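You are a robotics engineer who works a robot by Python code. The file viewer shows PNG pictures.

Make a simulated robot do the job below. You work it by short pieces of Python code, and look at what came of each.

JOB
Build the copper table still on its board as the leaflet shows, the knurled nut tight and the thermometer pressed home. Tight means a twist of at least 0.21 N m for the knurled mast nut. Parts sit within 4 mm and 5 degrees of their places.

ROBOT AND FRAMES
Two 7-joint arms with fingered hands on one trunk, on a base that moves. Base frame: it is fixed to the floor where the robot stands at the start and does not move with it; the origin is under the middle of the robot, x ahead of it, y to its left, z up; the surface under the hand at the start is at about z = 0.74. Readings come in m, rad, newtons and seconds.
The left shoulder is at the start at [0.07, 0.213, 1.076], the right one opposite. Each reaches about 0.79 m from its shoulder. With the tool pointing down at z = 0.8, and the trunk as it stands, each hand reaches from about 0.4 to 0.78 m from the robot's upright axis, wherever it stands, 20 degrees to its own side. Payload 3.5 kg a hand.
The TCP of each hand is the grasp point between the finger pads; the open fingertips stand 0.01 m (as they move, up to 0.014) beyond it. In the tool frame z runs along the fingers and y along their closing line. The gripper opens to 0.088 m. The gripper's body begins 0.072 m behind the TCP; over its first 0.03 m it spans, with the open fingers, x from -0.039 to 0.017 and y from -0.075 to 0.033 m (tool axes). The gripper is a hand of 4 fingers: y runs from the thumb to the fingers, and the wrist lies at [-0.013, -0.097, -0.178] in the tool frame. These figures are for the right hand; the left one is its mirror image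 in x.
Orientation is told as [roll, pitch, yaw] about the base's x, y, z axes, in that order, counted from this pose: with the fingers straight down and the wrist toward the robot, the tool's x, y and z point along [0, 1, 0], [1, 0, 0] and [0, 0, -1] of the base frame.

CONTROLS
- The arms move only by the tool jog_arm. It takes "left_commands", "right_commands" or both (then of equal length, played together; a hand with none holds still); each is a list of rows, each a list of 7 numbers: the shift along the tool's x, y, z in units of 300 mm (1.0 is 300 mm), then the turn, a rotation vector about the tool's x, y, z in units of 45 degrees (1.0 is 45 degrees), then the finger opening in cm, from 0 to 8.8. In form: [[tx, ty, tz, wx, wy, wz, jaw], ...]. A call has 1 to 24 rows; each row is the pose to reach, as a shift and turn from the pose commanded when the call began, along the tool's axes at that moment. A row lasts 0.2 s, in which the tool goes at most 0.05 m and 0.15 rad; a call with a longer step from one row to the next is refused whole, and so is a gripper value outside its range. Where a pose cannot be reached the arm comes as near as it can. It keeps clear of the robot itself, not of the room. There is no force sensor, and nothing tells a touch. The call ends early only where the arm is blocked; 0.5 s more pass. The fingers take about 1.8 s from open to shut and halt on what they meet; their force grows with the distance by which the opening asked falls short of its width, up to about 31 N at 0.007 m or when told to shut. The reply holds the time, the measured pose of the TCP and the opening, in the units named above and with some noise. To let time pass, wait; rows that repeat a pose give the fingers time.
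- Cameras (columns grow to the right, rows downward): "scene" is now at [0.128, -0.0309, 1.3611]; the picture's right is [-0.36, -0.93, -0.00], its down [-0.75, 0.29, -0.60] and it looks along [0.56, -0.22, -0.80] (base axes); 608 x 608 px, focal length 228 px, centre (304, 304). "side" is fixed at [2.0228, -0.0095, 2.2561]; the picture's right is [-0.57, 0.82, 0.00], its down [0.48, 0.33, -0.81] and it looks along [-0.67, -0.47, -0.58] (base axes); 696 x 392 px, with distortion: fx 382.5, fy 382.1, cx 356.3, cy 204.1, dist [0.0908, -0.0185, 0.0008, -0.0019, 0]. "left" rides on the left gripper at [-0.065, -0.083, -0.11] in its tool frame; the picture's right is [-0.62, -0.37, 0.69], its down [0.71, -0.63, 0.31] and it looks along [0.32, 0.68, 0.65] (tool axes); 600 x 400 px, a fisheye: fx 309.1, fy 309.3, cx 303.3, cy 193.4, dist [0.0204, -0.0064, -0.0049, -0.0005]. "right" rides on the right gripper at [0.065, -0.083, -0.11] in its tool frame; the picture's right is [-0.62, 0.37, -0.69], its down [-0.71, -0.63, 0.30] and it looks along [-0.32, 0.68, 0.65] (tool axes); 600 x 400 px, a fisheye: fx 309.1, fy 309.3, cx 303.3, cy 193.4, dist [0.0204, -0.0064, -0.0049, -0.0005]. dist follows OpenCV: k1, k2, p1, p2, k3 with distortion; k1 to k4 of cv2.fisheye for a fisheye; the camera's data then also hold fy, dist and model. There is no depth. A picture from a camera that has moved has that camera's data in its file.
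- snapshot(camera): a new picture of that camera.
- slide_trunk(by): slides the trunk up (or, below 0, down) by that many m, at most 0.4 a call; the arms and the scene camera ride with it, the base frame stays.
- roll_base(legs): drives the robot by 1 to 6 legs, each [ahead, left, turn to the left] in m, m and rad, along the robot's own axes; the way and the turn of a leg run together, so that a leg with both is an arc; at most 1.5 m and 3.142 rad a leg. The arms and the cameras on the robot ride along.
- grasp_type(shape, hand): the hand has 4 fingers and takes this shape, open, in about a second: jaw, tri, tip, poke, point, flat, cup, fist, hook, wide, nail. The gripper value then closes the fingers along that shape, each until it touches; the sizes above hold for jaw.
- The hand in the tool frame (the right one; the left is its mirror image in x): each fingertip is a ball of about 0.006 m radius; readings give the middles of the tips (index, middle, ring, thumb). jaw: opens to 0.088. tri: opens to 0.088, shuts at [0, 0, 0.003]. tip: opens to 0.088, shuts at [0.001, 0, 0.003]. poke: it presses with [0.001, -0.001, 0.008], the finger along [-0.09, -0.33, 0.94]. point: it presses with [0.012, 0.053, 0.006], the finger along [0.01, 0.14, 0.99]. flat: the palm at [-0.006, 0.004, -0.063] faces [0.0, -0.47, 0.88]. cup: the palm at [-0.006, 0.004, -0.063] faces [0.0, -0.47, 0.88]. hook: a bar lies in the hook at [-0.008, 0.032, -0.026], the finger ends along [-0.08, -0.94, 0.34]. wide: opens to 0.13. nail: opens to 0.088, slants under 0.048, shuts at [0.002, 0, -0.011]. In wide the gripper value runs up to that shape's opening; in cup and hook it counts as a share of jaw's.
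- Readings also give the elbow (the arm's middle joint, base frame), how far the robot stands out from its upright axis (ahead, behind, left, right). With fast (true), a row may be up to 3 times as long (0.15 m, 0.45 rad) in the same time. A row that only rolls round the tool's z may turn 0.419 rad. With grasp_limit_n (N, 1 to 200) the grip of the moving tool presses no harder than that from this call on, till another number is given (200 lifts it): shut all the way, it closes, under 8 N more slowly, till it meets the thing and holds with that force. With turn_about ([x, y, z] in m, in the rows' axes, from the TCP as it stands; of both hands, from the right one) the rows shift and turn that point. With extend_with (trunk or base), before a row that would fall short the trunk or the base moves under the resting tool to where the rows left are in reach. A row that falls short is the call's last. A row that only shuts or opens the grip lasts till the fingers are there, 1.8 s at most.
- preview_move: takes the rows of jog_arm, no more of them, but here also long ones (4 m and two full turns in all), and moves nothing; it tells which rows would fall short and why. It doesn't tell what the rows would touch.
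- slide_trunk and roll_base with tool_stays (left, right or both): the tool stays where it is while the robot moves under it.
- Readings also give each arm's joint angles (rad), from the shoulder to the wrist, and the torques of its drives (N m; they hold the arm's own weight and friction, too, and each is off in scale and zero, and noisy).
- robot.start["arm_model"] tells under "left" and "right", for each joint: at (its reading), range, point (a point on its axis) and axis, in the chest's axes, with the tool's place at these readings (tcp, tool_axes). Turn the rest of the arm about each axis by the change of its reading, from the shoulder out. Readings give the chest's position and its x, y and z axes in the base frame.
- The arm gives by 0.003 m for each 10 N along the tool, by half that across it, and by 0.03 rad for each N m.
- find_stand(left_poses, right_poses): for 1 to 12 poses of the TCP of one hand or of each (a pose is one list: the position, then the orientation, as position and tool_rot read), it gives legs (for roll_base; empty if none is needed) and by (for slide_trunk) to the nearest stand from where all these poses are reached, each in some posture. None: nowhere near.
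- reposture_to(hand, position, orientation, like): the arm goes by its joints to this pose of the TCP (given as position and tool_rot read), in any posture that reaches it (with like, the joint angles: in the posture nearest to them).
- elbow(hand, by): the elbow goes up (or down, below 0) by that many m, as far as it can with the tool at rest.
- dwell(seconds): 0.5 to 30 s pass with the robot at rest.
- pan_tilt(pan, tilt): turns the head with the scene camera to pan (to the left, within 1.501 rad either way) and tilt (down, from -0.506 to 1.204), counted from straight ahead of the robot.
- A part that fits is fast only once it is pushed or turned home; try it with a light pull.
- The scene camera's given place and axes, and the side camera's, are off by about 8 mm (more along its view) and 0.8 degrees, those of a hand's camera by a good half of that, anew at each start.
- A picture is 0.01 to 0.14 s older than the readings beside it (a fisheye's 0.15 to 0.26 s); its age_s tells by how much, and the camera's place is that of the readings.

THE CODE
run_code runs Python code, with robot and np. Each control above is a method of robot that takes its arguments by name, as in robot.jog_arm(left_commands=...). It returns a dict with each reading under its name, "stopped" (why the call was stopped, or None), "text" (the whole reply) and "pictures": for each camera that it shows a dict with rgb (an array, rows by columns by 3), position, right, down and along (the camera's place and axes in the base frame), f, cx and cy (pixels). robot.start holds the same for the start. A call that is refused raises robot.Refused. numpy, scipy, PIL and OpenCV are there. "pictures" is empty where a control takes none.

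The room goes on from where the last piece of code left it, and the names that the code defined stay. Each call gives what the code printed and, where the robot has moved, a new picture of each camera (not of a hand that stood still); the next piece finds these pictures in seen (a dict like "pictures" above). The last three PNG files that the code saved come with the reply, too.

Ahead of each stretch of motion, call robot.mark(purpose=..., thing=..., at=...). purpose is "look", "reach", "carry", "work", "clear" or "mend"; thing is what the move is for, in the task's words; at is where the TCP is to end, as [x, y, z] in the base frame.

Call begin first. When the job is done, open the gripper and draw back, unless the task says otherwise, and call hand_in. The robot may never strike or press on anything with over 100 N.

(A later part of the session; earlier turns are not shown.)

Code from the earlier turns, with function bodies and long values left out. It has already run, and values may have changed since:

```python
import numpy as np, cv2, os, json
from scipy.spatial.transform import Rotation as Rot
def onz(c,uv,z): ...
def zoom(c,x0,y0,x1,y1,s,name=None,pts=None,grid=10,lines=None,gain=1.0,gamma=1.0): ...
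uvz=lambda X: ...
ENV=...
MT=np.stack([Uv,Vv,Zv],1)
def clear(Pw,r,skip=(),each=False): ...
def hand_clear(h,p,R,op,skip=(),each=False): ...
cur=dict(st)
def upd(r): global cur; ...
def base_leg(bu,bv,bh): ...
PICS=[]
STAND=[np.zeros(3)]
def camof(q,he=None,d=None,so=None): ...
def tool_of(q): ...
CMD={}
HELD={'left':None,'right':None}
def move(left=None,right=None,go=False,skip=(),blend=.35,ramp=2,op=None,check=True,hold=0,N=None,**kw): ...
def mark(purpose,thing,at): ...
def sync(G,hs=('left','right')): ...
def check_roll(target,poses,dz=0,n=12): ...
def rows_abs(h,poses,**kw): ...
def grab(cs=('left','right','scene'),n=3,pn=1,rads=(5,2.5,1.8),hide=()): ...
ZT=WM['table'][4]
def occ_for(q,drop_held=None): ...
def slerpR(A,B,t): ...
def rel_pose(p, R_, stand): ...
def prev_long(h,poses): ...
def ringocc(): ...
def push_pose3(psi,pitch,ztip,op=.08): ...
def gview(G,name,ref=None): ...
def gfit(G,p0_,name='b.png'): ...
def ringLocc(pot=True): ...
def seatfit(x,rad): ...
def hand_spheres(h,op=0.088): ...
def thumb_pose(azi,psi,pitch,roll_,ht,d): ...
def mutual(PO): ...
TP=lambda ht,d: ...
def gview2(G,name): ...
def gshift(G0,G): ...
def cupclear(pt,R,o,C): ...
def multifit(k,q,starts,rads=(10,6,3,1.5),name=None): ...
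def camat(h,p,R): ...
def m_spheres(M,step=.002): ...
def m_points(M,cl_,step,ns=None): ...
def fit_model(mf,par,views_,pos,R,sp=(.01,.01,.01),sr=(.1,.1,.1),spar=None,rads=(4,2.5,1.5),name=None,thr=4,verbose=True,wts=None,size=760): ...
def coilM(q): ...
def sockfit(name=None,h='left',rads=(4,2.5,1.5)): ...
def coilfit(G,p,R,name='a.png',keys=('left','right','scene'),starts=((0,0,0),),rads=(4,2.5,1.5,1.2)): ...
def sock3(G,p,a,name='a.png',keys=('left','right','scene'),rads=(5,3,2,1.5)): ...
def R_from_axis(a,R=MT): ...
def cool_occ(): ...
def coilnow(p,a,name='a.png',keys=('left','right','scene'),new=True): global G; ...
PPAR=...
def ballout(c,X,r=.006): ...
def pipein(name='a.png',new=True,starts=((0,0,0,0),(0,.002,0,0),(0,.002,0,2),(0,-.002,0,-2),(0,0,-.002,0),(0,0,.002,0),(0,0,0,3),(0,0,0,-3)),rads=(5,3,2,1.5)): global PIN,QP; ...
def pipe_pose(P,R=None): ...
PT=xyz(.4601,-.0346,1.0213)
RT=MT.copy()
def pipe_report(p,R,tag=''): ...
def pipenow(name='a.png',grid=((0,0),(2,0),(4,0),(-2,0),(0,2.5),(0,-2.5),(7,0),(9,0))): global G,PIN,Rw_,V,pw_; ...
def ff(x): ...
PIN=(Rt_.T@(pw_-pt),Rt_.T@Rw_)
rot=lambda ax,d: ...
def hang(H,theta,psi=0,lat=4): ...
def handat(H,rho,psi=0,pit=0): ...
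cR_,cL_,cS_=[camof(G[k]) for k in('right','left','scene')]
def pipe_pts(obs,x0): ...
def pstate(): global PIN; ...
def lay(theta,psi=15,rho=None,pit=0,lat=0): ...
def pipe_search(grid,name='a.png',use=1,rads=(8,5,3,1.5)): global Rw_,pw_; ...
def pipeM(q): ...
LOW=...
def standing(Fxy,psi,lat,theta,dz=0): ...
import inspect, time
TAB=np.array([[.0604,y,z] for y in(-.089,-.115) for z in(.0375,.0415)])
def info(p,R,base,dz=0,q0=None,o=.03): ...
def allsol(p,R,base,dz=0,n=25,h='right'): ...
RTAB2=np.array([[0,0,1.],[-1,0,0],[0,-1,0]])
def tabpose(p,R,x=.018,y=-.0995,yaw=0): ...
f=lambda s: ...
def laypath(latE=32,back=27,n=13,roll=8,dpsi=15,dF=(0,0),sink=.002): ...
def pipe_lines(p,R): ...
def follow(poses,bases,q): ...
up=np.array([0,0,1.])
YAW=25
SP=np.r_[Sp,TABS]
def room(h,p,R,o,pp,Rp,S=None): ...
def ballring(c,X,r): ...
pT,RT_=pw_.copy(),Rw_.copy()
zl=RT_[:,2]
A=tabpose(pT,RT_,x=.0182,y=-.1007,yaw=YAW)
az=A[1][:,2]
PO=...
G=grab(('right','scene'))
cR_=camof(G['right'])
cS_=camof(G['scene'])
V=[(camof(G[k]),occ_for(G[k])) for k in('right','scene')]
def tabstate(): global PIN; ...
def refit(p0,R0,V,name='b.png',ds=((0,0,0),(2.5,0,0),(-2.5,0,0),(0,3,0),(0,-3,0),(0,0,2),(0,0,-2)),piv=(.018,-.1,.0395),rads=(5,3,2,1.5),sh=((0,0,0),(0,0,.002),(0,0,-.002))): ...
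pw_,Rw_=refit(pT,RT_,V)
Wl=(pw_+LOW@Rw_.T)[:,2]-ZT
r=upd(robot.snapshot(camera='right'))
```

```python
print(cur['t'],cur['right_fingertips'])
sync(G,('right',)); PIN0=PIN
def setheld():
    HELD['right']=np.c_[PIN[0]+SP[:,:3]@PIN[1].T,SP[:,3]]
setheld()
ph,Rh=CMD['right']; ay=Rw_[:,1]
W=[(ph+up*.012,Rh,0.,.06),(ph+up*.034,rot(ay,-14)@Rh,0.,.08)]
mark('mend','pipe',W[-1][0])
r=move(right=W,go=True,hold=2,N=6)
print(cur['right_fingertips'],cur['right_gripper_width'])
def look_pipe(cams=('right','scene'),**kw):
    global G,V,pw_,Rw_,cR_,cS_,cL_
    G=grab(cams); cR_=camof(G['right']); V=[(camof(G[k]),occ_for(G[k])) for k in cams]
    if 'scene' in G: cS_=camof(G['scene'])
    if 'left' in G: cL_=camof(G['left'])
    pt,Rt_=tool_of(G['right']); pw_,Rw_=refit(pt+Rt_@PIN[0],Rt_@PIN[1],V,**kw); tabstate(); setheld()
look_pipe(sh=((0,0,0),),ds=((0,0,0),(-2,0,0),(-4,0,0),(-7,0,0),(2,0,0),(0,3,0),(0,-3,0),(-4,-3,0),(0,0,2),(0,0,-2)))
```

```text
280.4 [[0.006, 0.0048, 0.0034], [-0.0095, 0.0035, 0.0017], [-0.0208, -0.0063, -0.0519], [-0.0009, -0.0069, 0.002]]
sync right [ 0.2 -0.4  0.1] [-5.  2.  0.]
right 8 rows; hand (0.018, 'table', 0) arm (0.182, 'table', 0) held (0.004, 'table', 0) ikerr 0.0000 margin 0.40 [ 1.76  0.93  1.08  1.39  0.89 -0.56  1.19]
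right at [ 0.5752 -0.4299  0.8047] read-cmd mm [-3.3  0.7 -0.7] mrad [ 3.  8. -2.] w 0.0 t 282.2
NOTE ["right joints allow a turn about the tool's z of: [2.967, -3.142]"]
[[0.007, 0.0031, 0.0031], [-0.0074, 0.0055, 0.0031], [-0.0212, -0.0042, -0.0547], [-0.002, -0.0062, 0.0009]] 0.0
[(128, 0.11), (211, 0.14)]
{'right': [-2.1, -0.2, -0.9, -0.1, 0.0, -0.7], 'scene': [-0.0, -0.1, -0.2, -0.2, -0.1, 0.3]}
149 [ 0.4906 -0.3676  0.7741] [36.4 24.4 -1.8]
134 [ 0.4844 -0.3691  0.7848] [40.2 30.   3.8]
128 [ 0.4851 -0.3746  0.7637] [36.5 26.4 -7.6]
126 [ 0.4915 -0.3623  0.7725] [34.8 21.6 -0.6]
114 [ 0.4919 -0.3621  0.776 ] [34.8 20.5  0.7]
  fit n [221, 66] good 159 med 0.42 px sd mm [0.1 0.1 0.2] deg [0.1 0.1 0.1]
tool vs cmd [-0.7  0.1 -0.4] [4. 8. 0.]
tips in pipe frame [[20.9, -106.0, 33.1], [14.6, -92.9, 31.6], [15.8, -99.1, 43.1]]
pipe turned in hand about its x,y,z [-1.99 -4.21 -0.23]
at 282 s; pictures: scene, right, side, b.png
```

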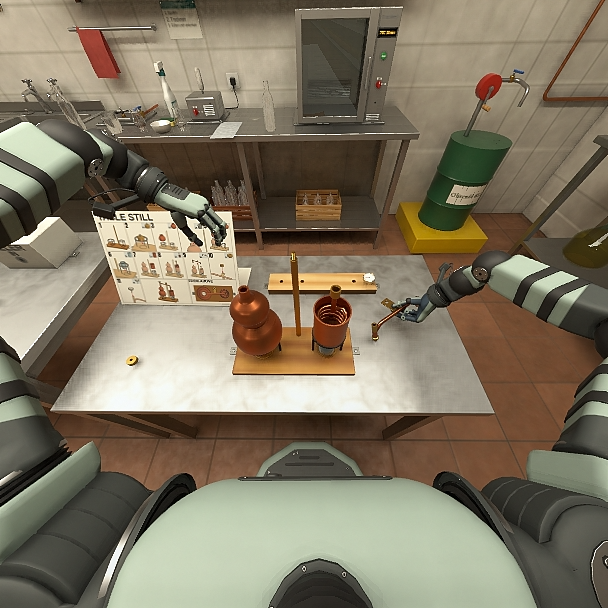

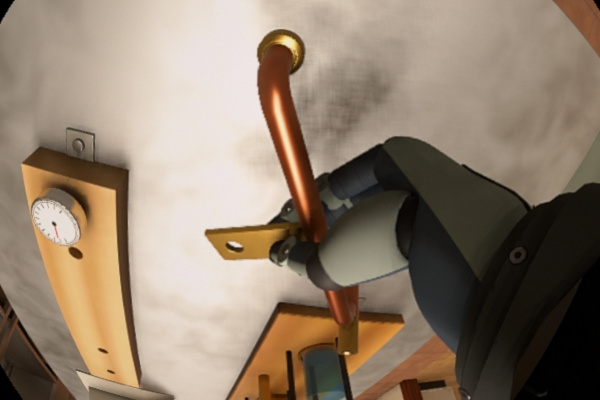

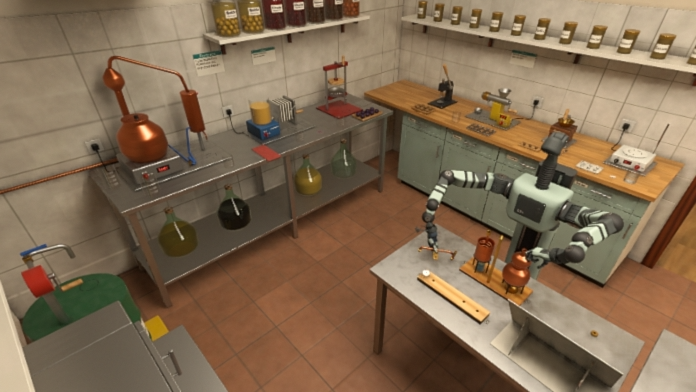

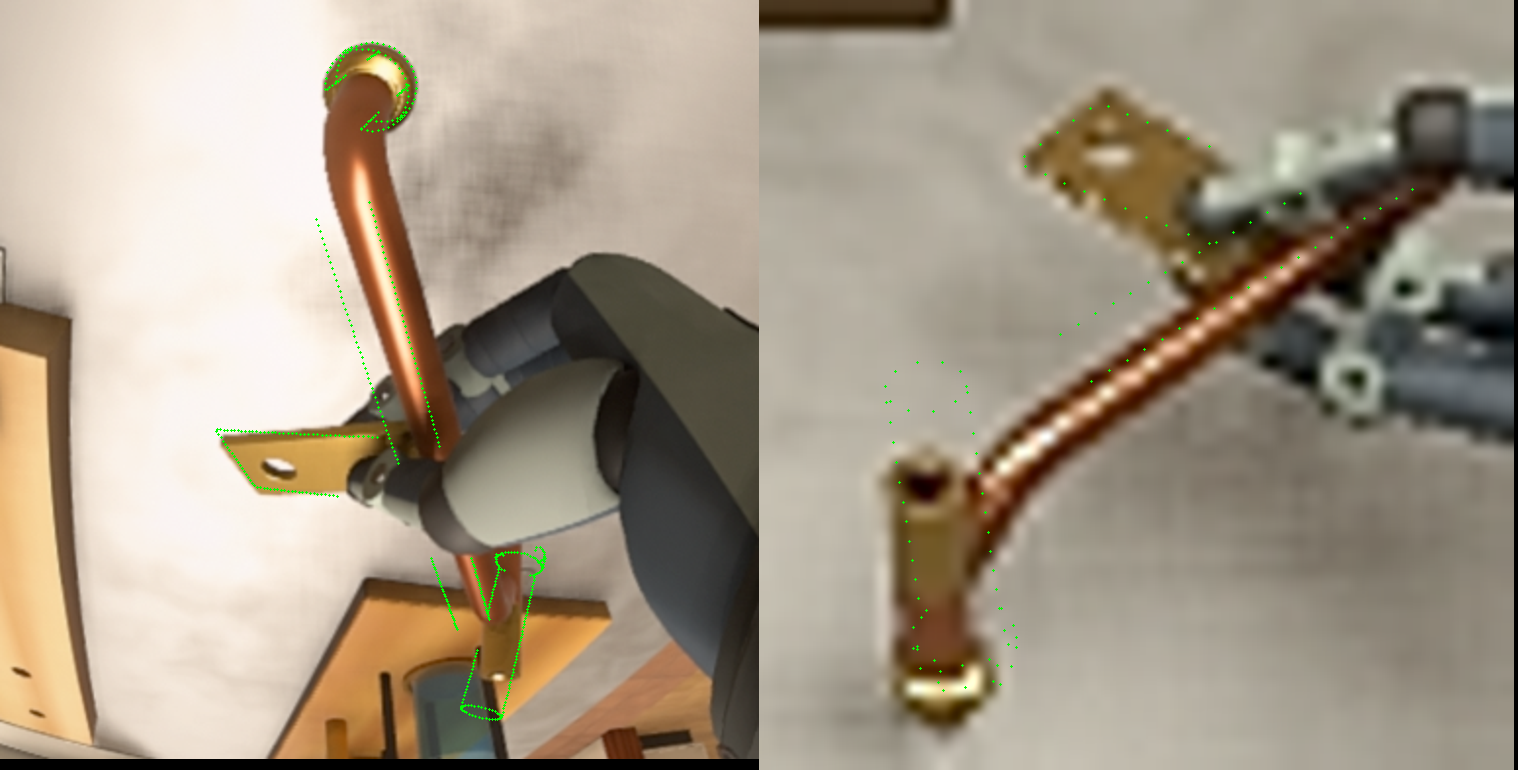

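```python
zoom(cR_,180,10,420,380,3.8,'a.png',grid=20,gamma=.7)
zoom(cS_,362,285,432,350,18,'b.png',grid=5,gamma=.8)
```

```text
at 282 s; pictures: a.png, b.png
```

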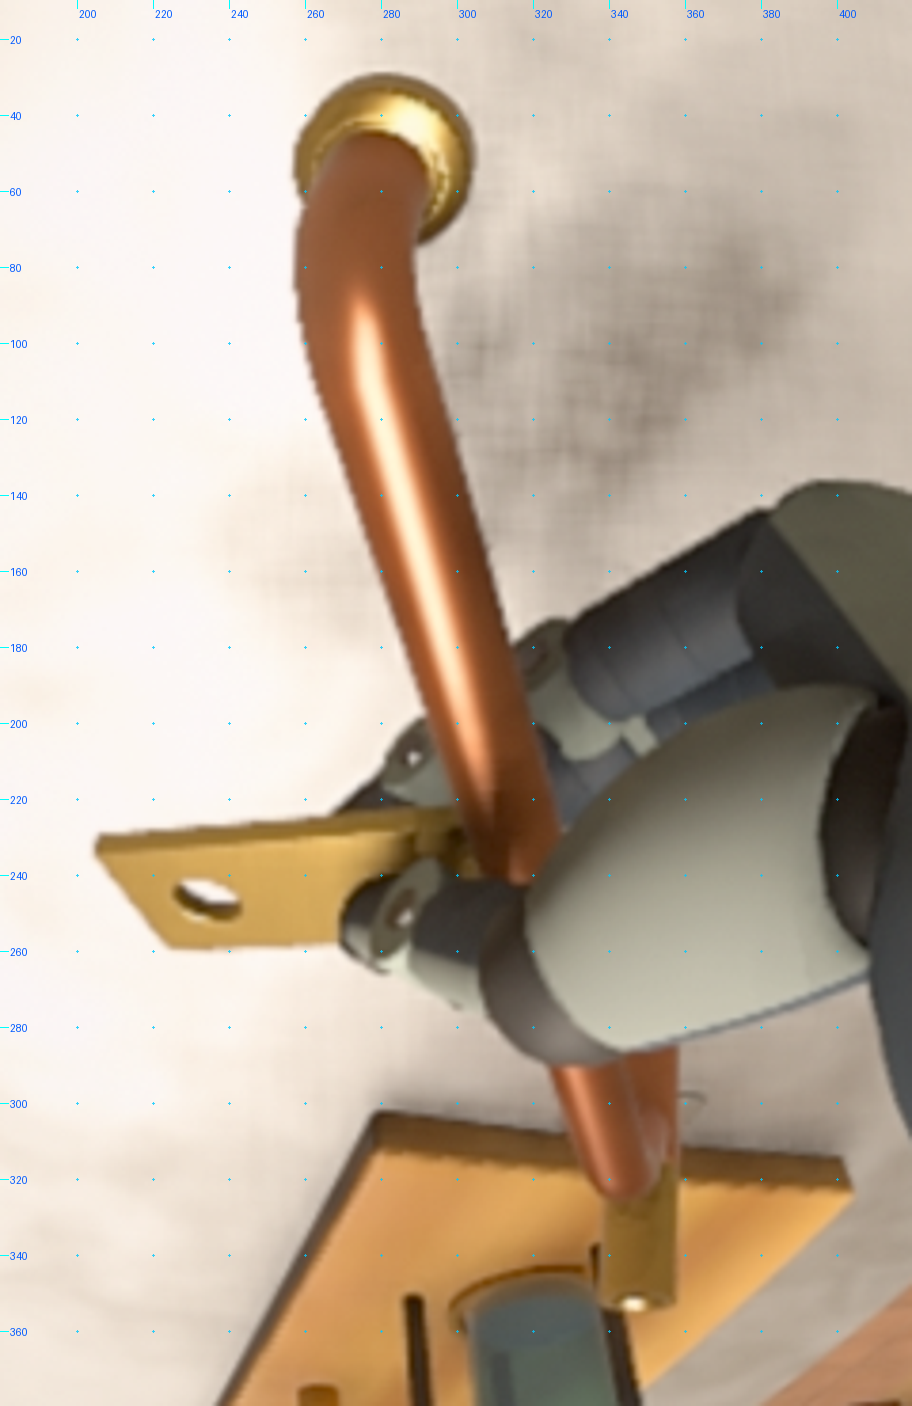

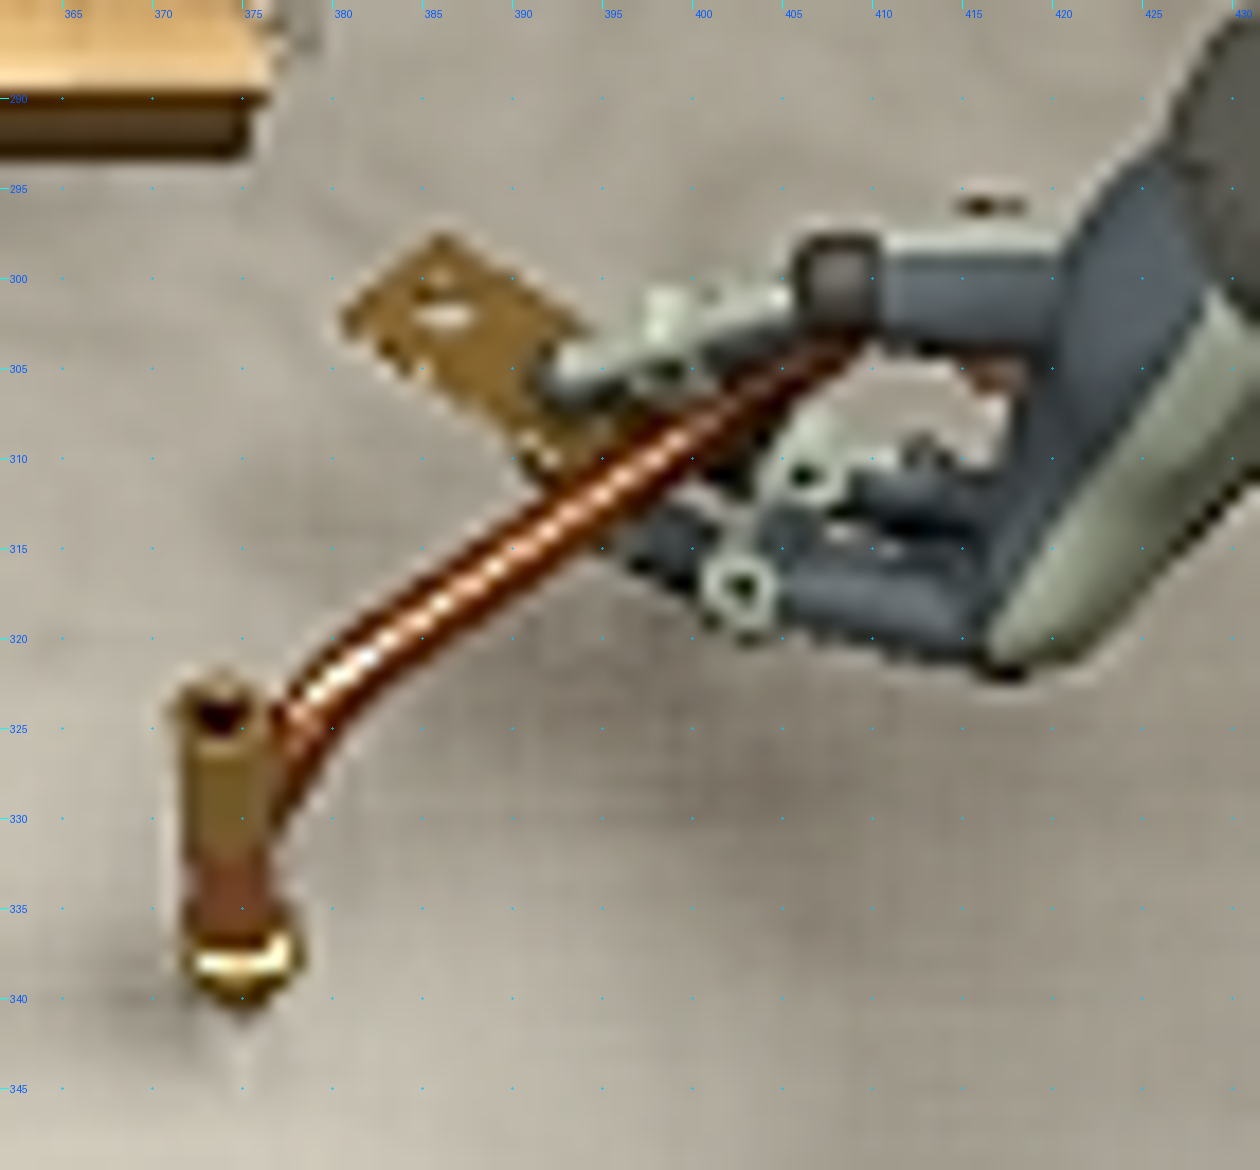

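```python
obs=[(cR_,(0,-.1853,.0035),(280.7,52)),(cR_,(.0604,-.115,.0415),(204.7,234)),(cR_,(.0604,-.089,.0415),(224,259.3)),(cR_,(.048,-.102,.0415),(234,246.5)),(cR_,(0,0,.0696),(347.5,352.5)),
     (cS_,(0,0,.0696),(373.8,324.2)),(cS_,(0,0,.0035),(375,337)),(cS_,(.048,-.102,.0415),(386,301.5))]
p_,R_=pipe_pts(obs,np.r_[pw_,Rot.from_matrix(MT.T@Rw_).as_rotvec()])
print(uvz(p_),Rot.from_matrix(MT.T@R_).as_euler('ZYX',degrees=True))
pw_,Rw_,_=fit_model(pipeM,PPAR,V,p_,R_,sp=(.005,.005,.005),sr=(.05,.05,.05),rads=(3,2,1.5),name='a.png')
print(uvz(pw_),Rot.from_matrix(MT.T@Rw_).as_euler('ZYX',degrees=True)); tabstate(); setheld()
Wl=(pw_+LOW@Rw_.T)[:,2]-ZT; print('low left',Wl[LOW[:,1]>-.05].min(),'right',Wl[LOW[:,1]<-.15].min(),'tab',(pw_+TAB@Rw_.T)[:,2].min()-ZT)
rv=Rot.from_matrix(PIN[1]@PIN0[1].T).as_rotvec(); print('turn in tool axes',np.degrees(rv))
```

```text
[-0.1 -0.2 -0.5 -0.4  1.1  0.6  0.   0.2 -0.4 -0.2 -0.2 -0.7 -0.3  0.1
  0.2  0.6]
[ 0.49449221 -0.36694494  0.75523415] [34.48671026 13.91265267 -7.8031956 ]
  fit n [307, 98] good 254 med 0.33 px sd mm [0.1 0.1 0.1] deg [0.1 0.1 0. ]
[ 0.49485501 -0.36712391  0.75514062] [34.41002848 13.95368955 -8.08194308]
tool vs cmd [-0.7  0.1 -0.4] [4. 8. 0.]
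tips in pipe frame [[22.5, -107.8, 35.8], [15.6, -95.0, 36.7], [18.9, -102.1, 47.1]]
pipe turned in hand about its x,y,z [ -7.31 -14.2   -2.83]
low left 0.0016311490525171557 right 0.026913585129557105 tab 0.04864871716362129
turn in tool axes [  9.20598011   2.98246002 -12.67982683]
at 282 s; pictures: a.png
```

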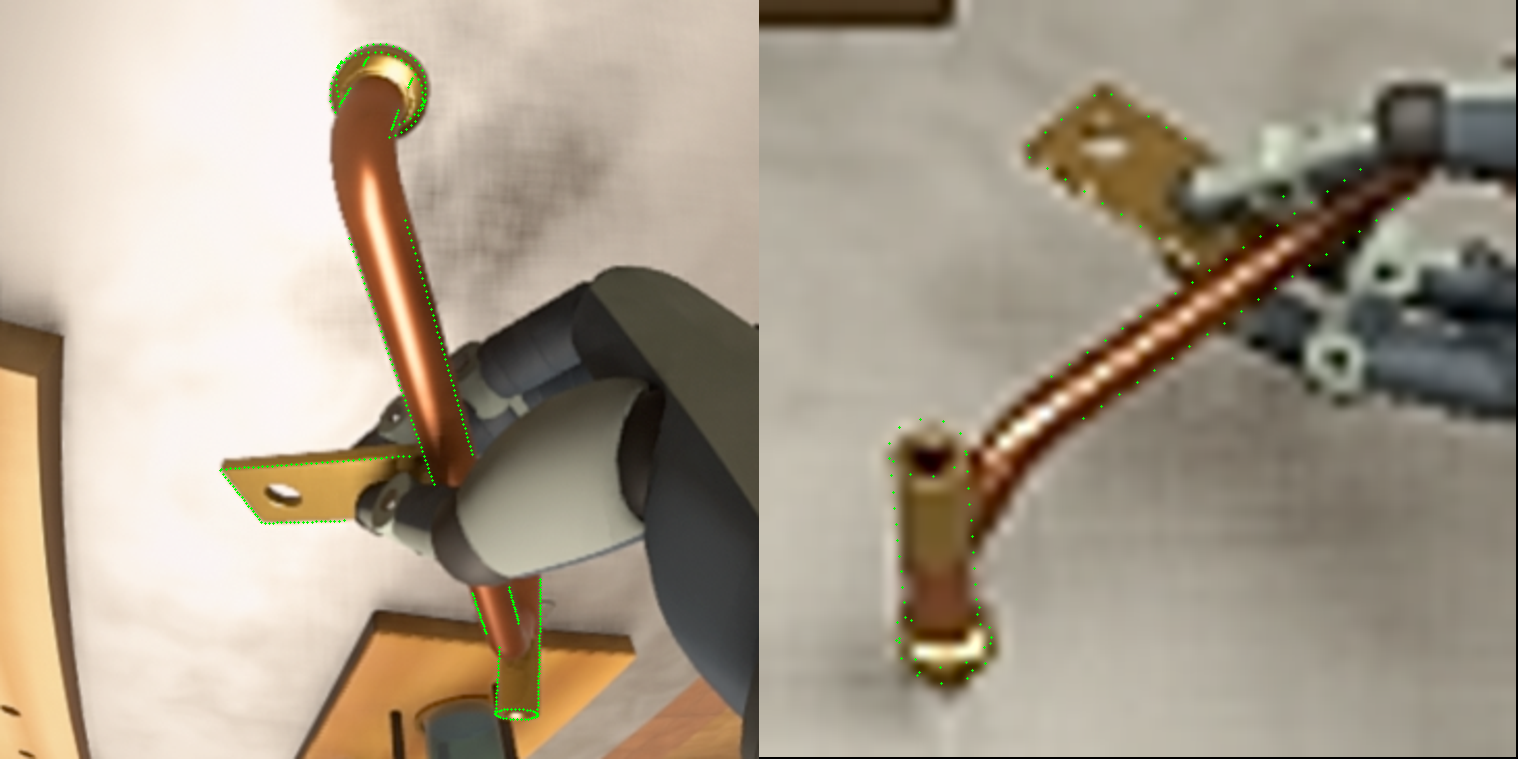

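```python
sync(G,('right',)); PIN1=PIN
piv=np.array([.018,-.1,.0395])
def pose_about(pivw,psi,lat=0,th=0):
    R=MT@rot([0,0,1],psi)@rot([0,1,0],lat)@rot([1,0,0],th); return pipe_pose(pivw-R@piv,R)
pv=pw_+Rw_@piv; print(uvz(pv))
pv1=pv.copy(); pv1[2]=ZT+.0125+.0395+.013; pv1+=-.008*MT[:,0]
B=pose_about(pv1,28)
PO=move(right=[(B[0],B[1],0.,.08)],N=7)['right']
mark('mend','pipe',B[0])
r=move(right=[(B[0],B[1],0.,.08)],go=True,hold=3,N=7)
print(cur['right_fingertips'],cur['right_gripper_width'],cur['right_joint torques'])
look_pipe(sh=((0,0,0),),ds=((0,0,0),(-2,0,0),(-4,0,0),(-7,0,0),(2,0,0),(0,3,0),(0,-3,0),(-2,-3,0),(-4,-6,0),(0,0,2),(0,0,-2)))
print('turn in tool axes',np.degrees(Rot.from_matrix(PIN[1]@PIN0[1].T).as_rotvec()))
Wl=(pw_+LOW@Rw_.T)[:,2]-ZT; print('low left',Wl[LOW[:,1]>-.05].min(),'right',Wl[LOW[:,1]<-.15].min())
```

```text
sync right [-0.7  0.1 -0.4] [4. 8. 0.]
[ 0.57265578 -0.4271076   0.80239786]
right 7 rows; hand (0.038, 'table', 6) arm (0.155, 'table', 6) held (0.004, 'table', 0) ikerr 0.0000 margin 0.55 [ 1.57  1.16  1.23  1.54  0.61 -0.53  1.28]
preview: every row is in reach
right 10 rows; hand (0.038, 'table', 6) arm (0.155, 'table', 7) held (0.004, 'table', 0) ikerr 0.0000 margin 0.55 [ 1.57  1.16  1.22  1.54  0.6  -0.53  1.28]
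right at [ 0.5659 -0.4305  0.8065] read-cmd mm [-3.2 -0.1 -1. ] mrad [ 2. -6.  0.] w 0.0002 t 284.2
NOTE ["right joints allow a turn about the tool's z of: [2.967, -2.967]"]
[[0.007, 0.0031, 0.0031], [-0.0078, 0.0063, 0.0037], [-0.0212, -0.0042, -0.0547], [-0.001, -0.006, 0.0011]] 0.0002 [12.4, -0.45, 7.19, -0.42, -1.12, -0.46, 0.0]
[(200, 0.13), (214, 0.13)]
{'right': [-2.3, -0.9, -1.1, -1.8, 1.0, -0.6], 'scene': [-0.0, -0.1, -0.2, -0.3, -0.2, 0.1]}
258 [ 0.4994 -0.3515  0.7694] [29.2  0.7  0.9]
251 [ 0.5006 -0.3498  0.7627] [29.1 -1.4 -1.1]
250 [ 0.5006 -0.3498  0.7627] [29.1 -1.4 -1.1]
250 [ 0.4995 -0.3493  0.7693] [29.2 -0.4  1.6]
248 [ 0.5006 -0.3498  0.7627] [29.1 -1.4 -1.1]
  fit n [295, 101] good 255 med 0.32 px sd mm [0.1 0.1 0.1] deg [0.1 0.1 0. ]
tool vs cmd [-0.5 -0.7  0.1] [ 4. -6.  3.]
tips in pipe frame [[23.4, -105.6, 34.1], [16.8, -91.9, 33.9], [20.3, -100.4, 44.8]]
pipe turned in hand about its x,y,z [ -6.5  -13.13  -1.8 ]
turn in tool axes [  8.57782789   1.95164392 -11.49537835]
low left 0.016461509646950034 right 0.013379168109017958
at 284 s; pictures: scene, right, side, b.png
```

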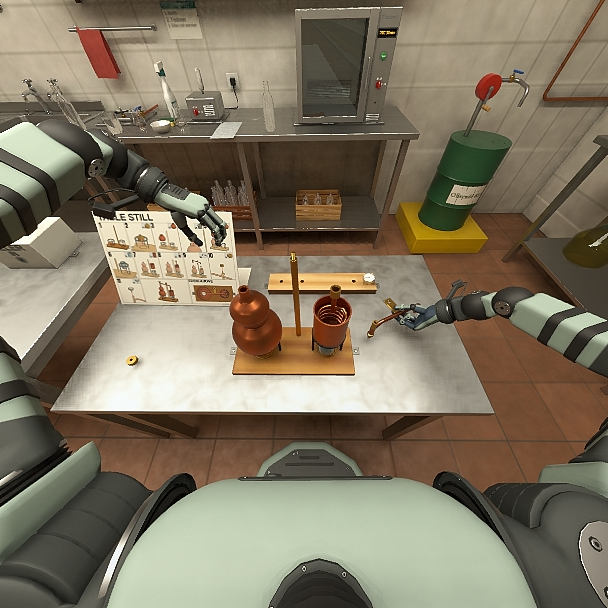

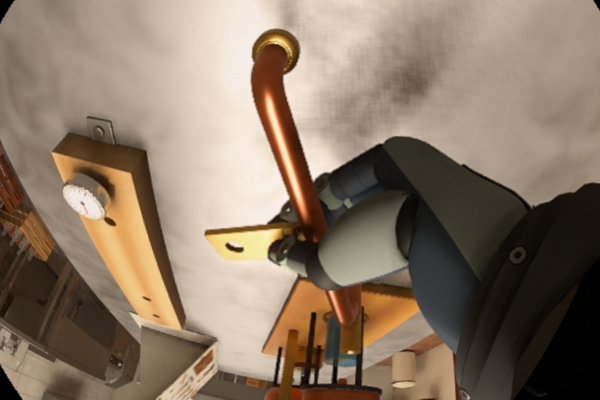

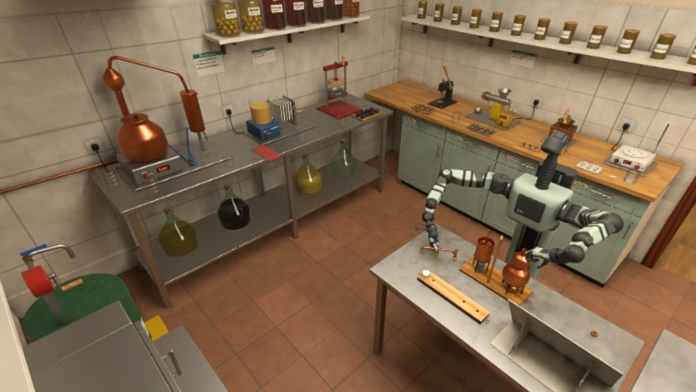

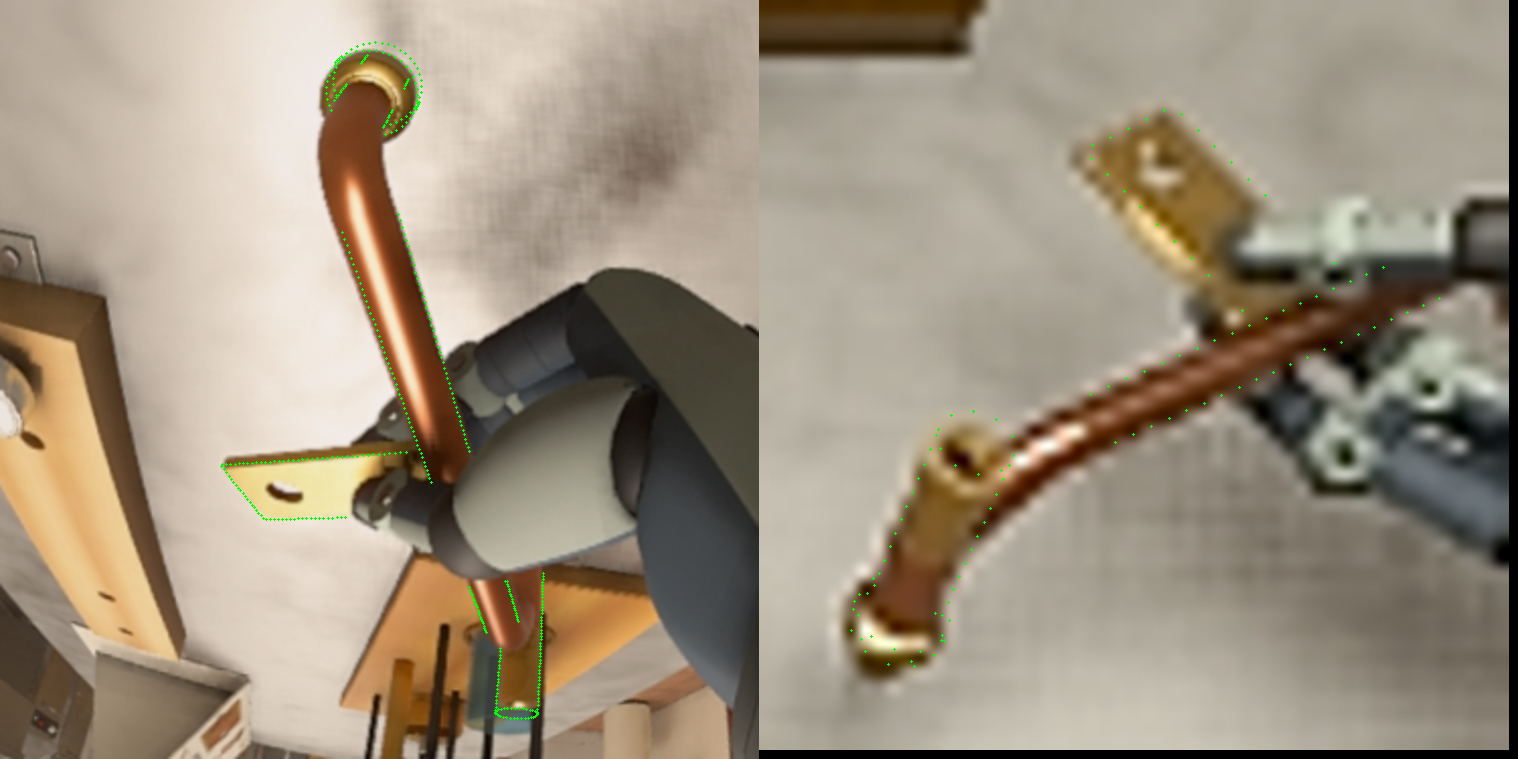

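```python
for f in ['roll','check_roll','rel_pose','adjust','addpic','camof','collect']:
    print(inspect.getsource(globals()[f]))
print(STAND[-1], len(STAND), cur['robot x, y, heading'], cur['stands out'])
print([e[0] if isinstance(e,tuple) else e for e in ENV])
zoom(seen['side'],400,90,696,392,4,'a.png',grid=0,gamma=.8)
```

```text
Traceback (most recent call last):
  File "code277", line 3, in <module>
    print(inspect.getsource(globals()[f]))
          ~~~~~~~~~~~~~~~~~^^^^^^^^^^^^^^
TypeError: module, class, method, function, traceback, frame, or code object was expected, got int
at 284 s; pictures: none, as the robot has not moved
```

```python
import linecache,re
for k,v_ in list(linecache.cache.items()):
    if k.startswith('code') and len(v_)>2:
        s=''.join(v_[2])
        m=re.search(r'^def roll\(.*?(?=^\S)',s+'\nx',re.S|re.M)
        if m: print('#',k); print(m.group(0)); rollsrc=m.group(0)
print(STAND[-1], len(STAND), cur['robot x, y, heading'], cur['stands out'])
print([e[0] if isinstance(e,tuple) else e for e in ENV])
# any other helper overwritten?
defs=set()
for k,v_ in list(linecache.cache.items()):
    if k.startswith('code') and len(v_)>2: defs|=set(re.findall(r'^def (\w+)\(',''.join(v_[2]),re.M))
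print('overwritten',[d for d in defs if not callable(globals().get(d))])
zoom(seen['side'],400,90,696,392,4,'a.png',grid=0,gamma=.8)
```

```text
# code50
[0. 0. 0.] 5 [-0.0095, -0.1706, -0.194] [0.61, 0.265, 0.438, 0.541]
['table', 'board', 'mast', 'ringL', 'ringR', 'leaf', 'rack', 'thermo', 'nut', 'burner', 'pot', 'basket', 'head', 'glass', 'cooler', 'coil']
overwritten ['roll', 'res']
at 284 s; pictures: a.png
```

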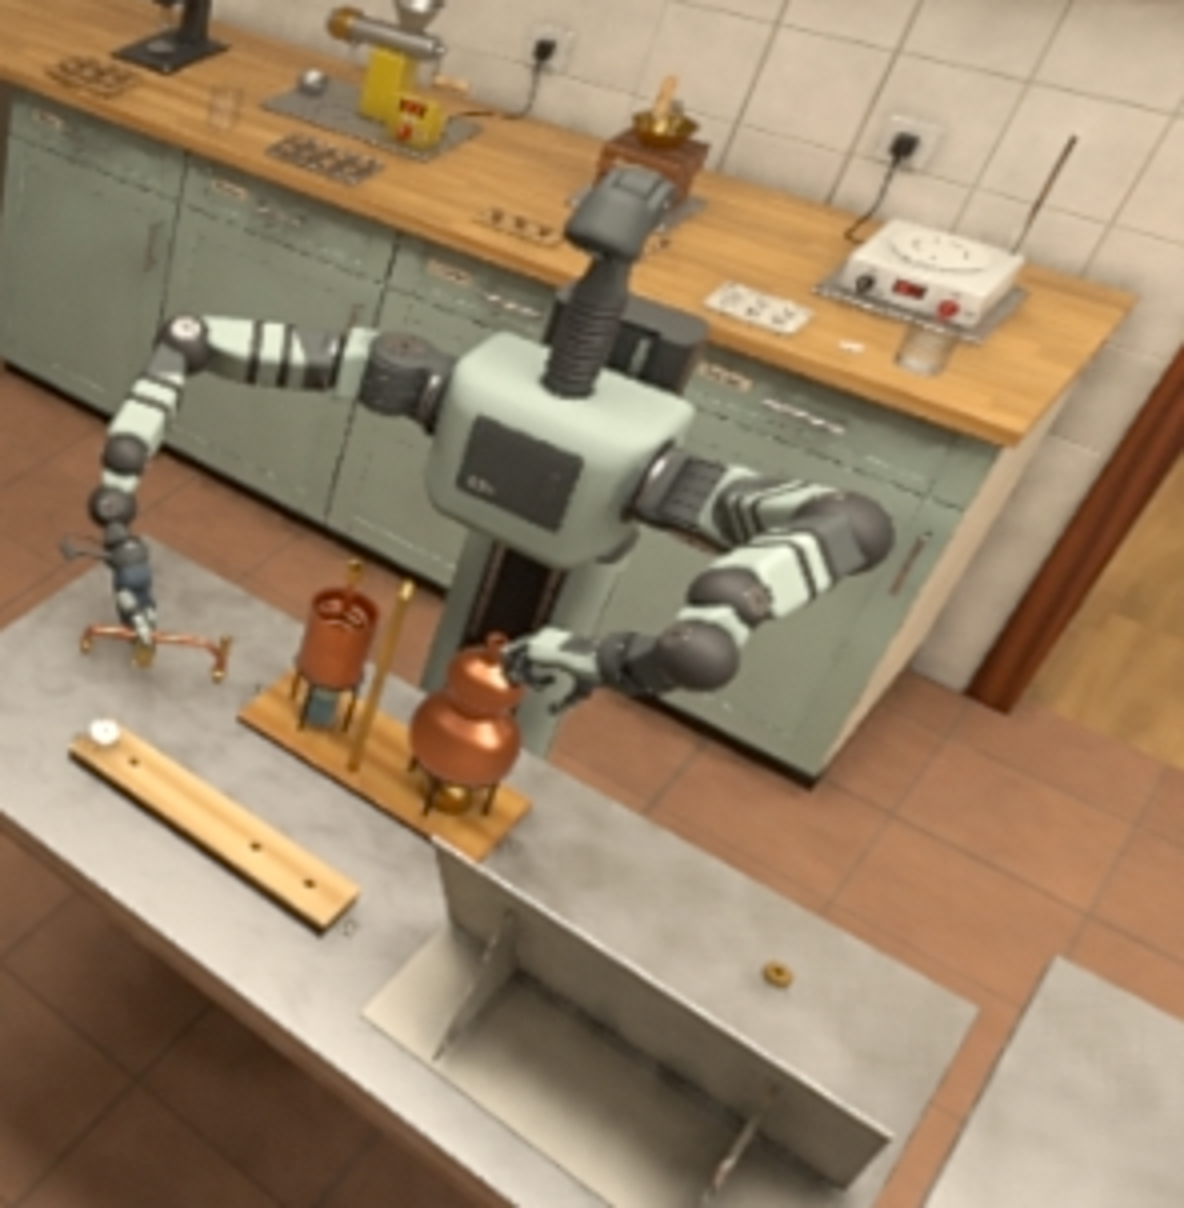

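```python
exec(rollsrc)
cside=camof([q for q in PICS if q['cam']=='side'][-1]); print('cabinet foot',np.round(uvz(onz(cside,[(602.5,286.3)],0)[0] if np.ndim(onz(cside,[(602.5,286.3)],0))>1 else onz(cside,[(602.5,286.3)],0)),2))
q=np.array(cur['right_joint angles']); A_=CMD['right']
B=pipe_pose(PT,RT); print(np.round(uvz(B[0]),4),np.round(MT.T@B[1],2))
C=(B[0]+[0,0,.075],B[1]); out=[]
for b1 in[(bu,bv,0,0) for bu in(.03,-.02,-.06,-.1,-.14) for bv in(-.17,-.1,-.04,.02)]:
    b0=np.array([.03,-.17,0,0]); U=(C[0]+MT@np.r_[b0[:2]-np.array(b1[:2]),0],C[1]); n=7
    poses=[(A_[0]*(1-s)+U[0]*s,slerpR(A_[1],U[1],s)) for s in np.linspace(0,1,n)]; bases=[b0]*n
    poses+=[C,(B[0]+[0,0,.03],B[1]),B,(B[0]-B[1][:,2]*.05,B[1])]; bases+=[b1]*4
    mm,sc,me,q1=follow(poses,bases,q); print(b1,'margin %.2f self %.2f err %.4f'%(mm,sc,me),np.round(q1,2),np.round(uvz(U[0]),2))
```

```text
cabinet foot [-0.85  0.2   0.  ]
[ 0.4785 -0.1358  1.0603] [[ 0.43 -0.23  0.87]
 [-0.88  0.11  0.46]
 [-0.2  -0.97 -0.15]]
(0.03, -0.17, 0, 0) margin 0.02 self 0.08 err 0.0540 [1.95 0.51 1.99 2.27 1.45 0.04 2.98] [ 0.48 -0.14  1.14]
(0.03, -0.1, 0, 0) margin 0.02 self 0.09 err 0.0525 [ 2.03  0.71  2.01  2.31  1.45 -0.14  2.98] [ 0.48 -0.21  1.14]
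(0.03, -0.04, 0, 0) margin 0.02 self 0.11 err 0.1157 [ 1.71  0.88  2.42  2.39  1.45 -0.2   2.8 ] [ 0.48 -0.27  1.14]
(0.03, 0.02, 0, 0) margin 0.02 self 0.14 err 0.0359 [ 1.81  1.2   2.25  2.39  1.45 -0.31  2.58] [ 0.48 -0.33  1.14]
(-0.02, -0.17, 0, 0) margin 0.02 self 0.11 err 0.0206 [1.91 0.47 1.95 2.14 1.45 0.13 2.91] [ 0.53 -0.14  1.14]
(-0.02, -0.1, 0, 0) margin 0.08 self 0.11 err 0.0000 [ 2.22  0.76  1.6   2.32  1.14 -0.    2.92] [ 0.53 -0.21  1.14]
(-0.02, -0.04, 0, 0) margin 0.16 self 0.13 err 0.0000 [ 2.25  0.99  1.57  2.36  1.13 -0.09  2.75] [ 0.53 -0.27  1.14]
(-0.02, 0.02, 0, 0) margin 0.18 self 0.16 err 0.0000 [ 2.26  1.2   1.55  2.34  1.15 -0.19  2.54] [ 0.53 -0.33  1.14]
(-0.06, -0.17, 0, 0) margin 0.11 self 0.13 err 0.0000 [2.14 0.48 1.59 2.05 1.14 0.08 2.89] [ 0.57 -0.14  1.14]
(-0.06, -0.1, 0, 0) margin 0.24 self 0.15 err 0.0000 [2.15 0.73 1.58 2.16 1.12 0.01 2.77] [ 0.57 -0.21  1.14]
(-0.06, -0.04, 0, 0) margin 0.30 self 0.16 err 0.0000 [ 2.18  0.94  1.55  2.2   1.11 -0.07  2.62] [ 0.57 -0.27  1.14]
(-0.06, 0.02, 0, 0) margin 0.27 self 0.19 err 0.0000 [ 2.21  1.12  1.51  2.18  1.12 -0.16  2.43] [ 0.57 -0.33  1.14]
(-0.1, -0.17, 0, 0) margin 0.27 self 0.17 err 0.0000 [2.09 0.46 1.57 1.89 1.11 0.07 2.74] [ 0.61 -0.14  1.14]
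(-0.1, -0.1, 0, 0) margin 0.33 self 0.18 err 0.0000 [2.1  0.69 1.56 1.99 1.09 0.01 2.62] [ 0.61 -0.21  1.14]
(-0.1, -0.04, 0, 0) margin 0.32 self 0.19 err 0.0000 [ 2.12  0.88  1.54  2.03  1.08 -0.06  2.49] [ 0.61 -0.27  1.14]
(-0.1, 0.02, 0, 0) margin 0.31 self 0.21 err 0.0000 [ 2.15  1.04  1.49  2.01  1.08 -0.15  2.33] [ 0.61 -0.33  1.14]
(-0.14, -0.17, 0, 0) margin 0.37 self 0.17 err 0.0000 [2.05 0.43 1.56 1.71 1.07 0.04 2.59] [ 0.65 -0.14  1.14]
(-0.14, -0.1, 0, 0) margin 0.36 self 0.19 err 0.0000 [ 2.06  0.64  1.54  1.81  1.06 -0.01  2.49] [ 0.65 -0.21  1.14]
(-0.14, -0.04, 0, 0) margin 0.35 self 0.21 err 0.0000 [ 2.07  0.81  1.52  1.84  1.05 -0.08  2.37] [ 0.65 -0.27  1.14]
(-0.14, 0.02, 0, 0) margin 0.33 self 0.22 err 0.0000 [ 2.09  0.95  1.49  1.83  1.06 -0.16  2.23] [ 0.65 -0.33  1.14]
at 284 s; pictures: none, as the robot has not moved
```

```python
sync(G,('right',)); ST2=(-.12,-.07,0)
U=rel_pose(*C,ST2); print(np.round(uvz(U[0]),3))
p0,R0_=CMD['right']
W=[(p0+MT@[.012,.015,.10],slerpR(R0_,U[1],.3),0.,.15),(U[0]+MT@[-.008,-.06,-.035],slerpR(R0_,U[1],.85),0.,.17),(U[0],U[1],0.,.15)]
PO=move(right=W)['right']
print(prev_long('right',[w[:2] for w in PO[3::3]]+[U,rel_pose(*B,ST2),rel_pose(B[0]-B[1][:,2]*.06,B[1],ST2)]))
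print(np.round([np.linalg.norm(b[0]-a[0])*1000 for a,b in zip(PO[:-1],PO[1:])]))
check_roll(ST2,{'right':U,'left':CMD['left']}); print(base_leg(*ST2))
```

```text
sync right [-0.5 -0.7  0.1] [ 4. -6.  3.]
[ 0.629 -0.231  1.135]
right 56 rows; hand (0.039, 'table', 0) arm (0.156, 'table', 0) held (0.016, 'table', 0) ikerr 0.0000 margin 0.38 [ 2.21  0.55  1.48  1.56  1.08 -0.21  2.4 ]
preview: every row is in reach
MORE THAN 24 ROWS: 56
every row is in reach
[5. 7. 7. 7. 7. 7. 7. 7. 7. 7. 7. 7. 7. 7. 7. 8. 8. 8. 8. 8. 8. 8. 8. 8.
 8. 8. 8. 8. 8. 8. 8. 8. 8. 8. 8. 8. 8. 8. 8. 8. 8. 8. 8. 8. 7. 7. 7. 7.
 7. 7. 7. 7. 7. 5. 2.]
right roll min [(0.032, 'mast', 'hand', np.float64(0.73)), (0.032, 'mast', 'hand', np.float64(0.82))] ends at [ 0.483 -0.136  1.135] ik 0.0
left roll min [(0.094, 'head', 'hand', np.float64(0.27)), (0.094, 'head', 'hand', np.float64(0.18))] ends at [0.418 0.145 1.062] ik 0.0
[-0.14436982266307244, 0.0995544633512816, -0.006712863979347894]
at 284 s; pictures: scene, side
```

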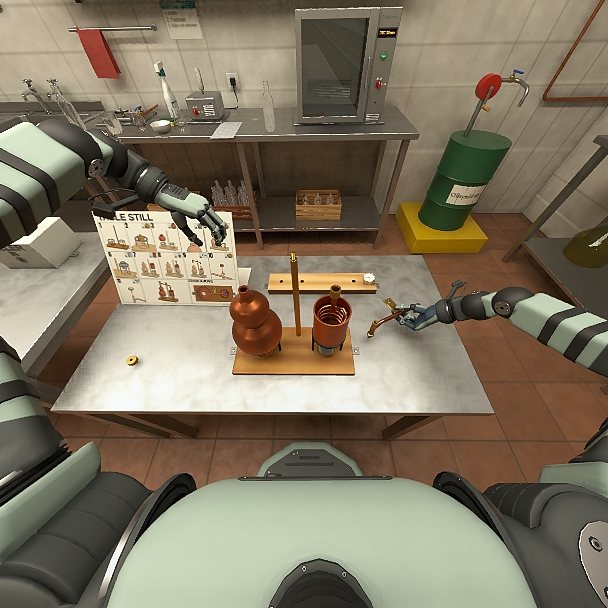

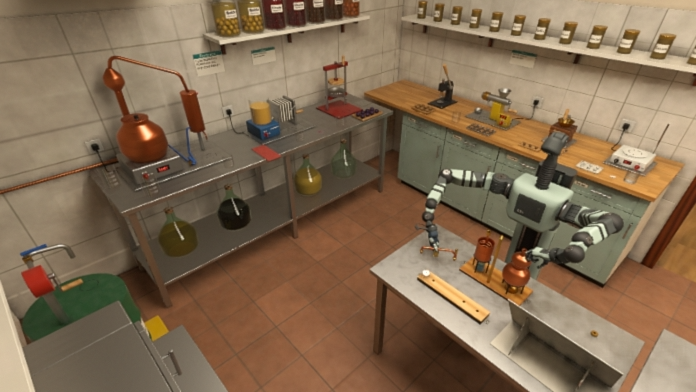

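```python
W=[(w[0],w[1],0.,.5) for w in W]
PO=move(right=W,N=20,skip=('table',),ramp=3)['right']
print(np.round([np.linalg.norm(b[0]-a[0])*1000 for a,b in zip(PO[:-1],PO[1:])]))
ok=min(clear(p+HELD['right'][:,:3]@R.T,HELD['right'][:,3],('table',))[0] for p,R,o in PO); print(ok)
if ok>.04:
    mark('carry','pipe',B[0])
    r=move(right=W,N=20,go=True,hold=2,check=False)
    print(cur['right_fingertips'],cur['right_gripper_width'],cur['right_joint angles'])
    cprev=cR_
    look_pipe(cams=('right','scene','left'),sh=((0,0,0),(0,0,-.002)),ds=((0,0,0),(-2,0,0),(-4,0,0),(2,0,0),(0,3,0),(0,-3,0),(-2,-3,0),(0,0,2),(0,0,-2)))
    print('turn in tool axes',np.degrees(Rot.from_matrix(PIN[1]@PIN0[1].T).as_rotvec()))
```

```text
right 20 rows; hand (0.11, 'mast', 19) arm (0.212, 'coil', 12) held (0.052, 'board', 0) ikerr 0.0000 margin 0.36 [ 2.2   0.56  1.51  1.56  1.1  -0.2   2.39]
preview: every row is in reach
[13. 21. 24. 23. 23. 23. 23. 23. 23. 23. 23. 23. 23. 23. 23. 23. 21. 13.
  4.]
0.05223980709546957
right at [ 0.6285 -0.2308  1.1353] read-cmd mm [-3.8  1.9 -1.8] mrad [-11.   2.  -3.] w 0.0002 t 289.4
NOTE ["right joints allow a turn about the tool's z of: [1.222, -2.618]"]
[[0.007, 0.0031, 0.0031], [-0.0073, 0.0062, 0.0026], [-0.0212, -0.0042, -0.0547], [0.0002, -0.0066, 0.0015]] 0.0002 [2.182, 0.555, 1.546, 1.581, 1.136, -0.175, 2.402]
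[(74, 0.11), (222, 0.09), (159, 0.1)]
{'right': [-1.8, 1.8, -0.2, -0.2, 0.5, 0.6], 'scene': [-0.1, -0.1, -0.1, -0.0, -0.0, 0.2], 'left': [-0.1, 0.4, 0.3, 0.1, 0.9, 0.7]}
424 [ 0.6077 -0.1264  1.0939] [ 1.5 -0.3  0.2]
422 [ 0.6077 -0.1263  1.094 ] [ 1.5 -0.3  0.2]
421 [ 0.6077 -0.1263  1.094 ] [ 1.5 -0.3  0.2]
421 [ 0.6077 -0.1262  1.0942] [ 1.5 -0.3  0.3]
418 [ 0.6077 -0.1262  1.0942] [ 1.5 -0.3  0.4]
  fit n [287, 130, 228] good 420 med 0.32 px sd mm [0.1 0.1 0.1] deg [0.1 0.1 0. ]
tool vs cmd [-0.8  2.5 -0.6] [-11.   3.   1.]
tips in pipe frame [[22.4, -106.9, 36.2], [15.4, -94.1, 36.0], [20.5, -102.5, 47.1]]
pipe turned in hand about its x,y,z [ -5.78 -13.57  -0.7 ]
turn in tool axes [  9.27906184   0.84603182 -11.03949503]
at 289 s; pictures: scene, right, side, b.png
```

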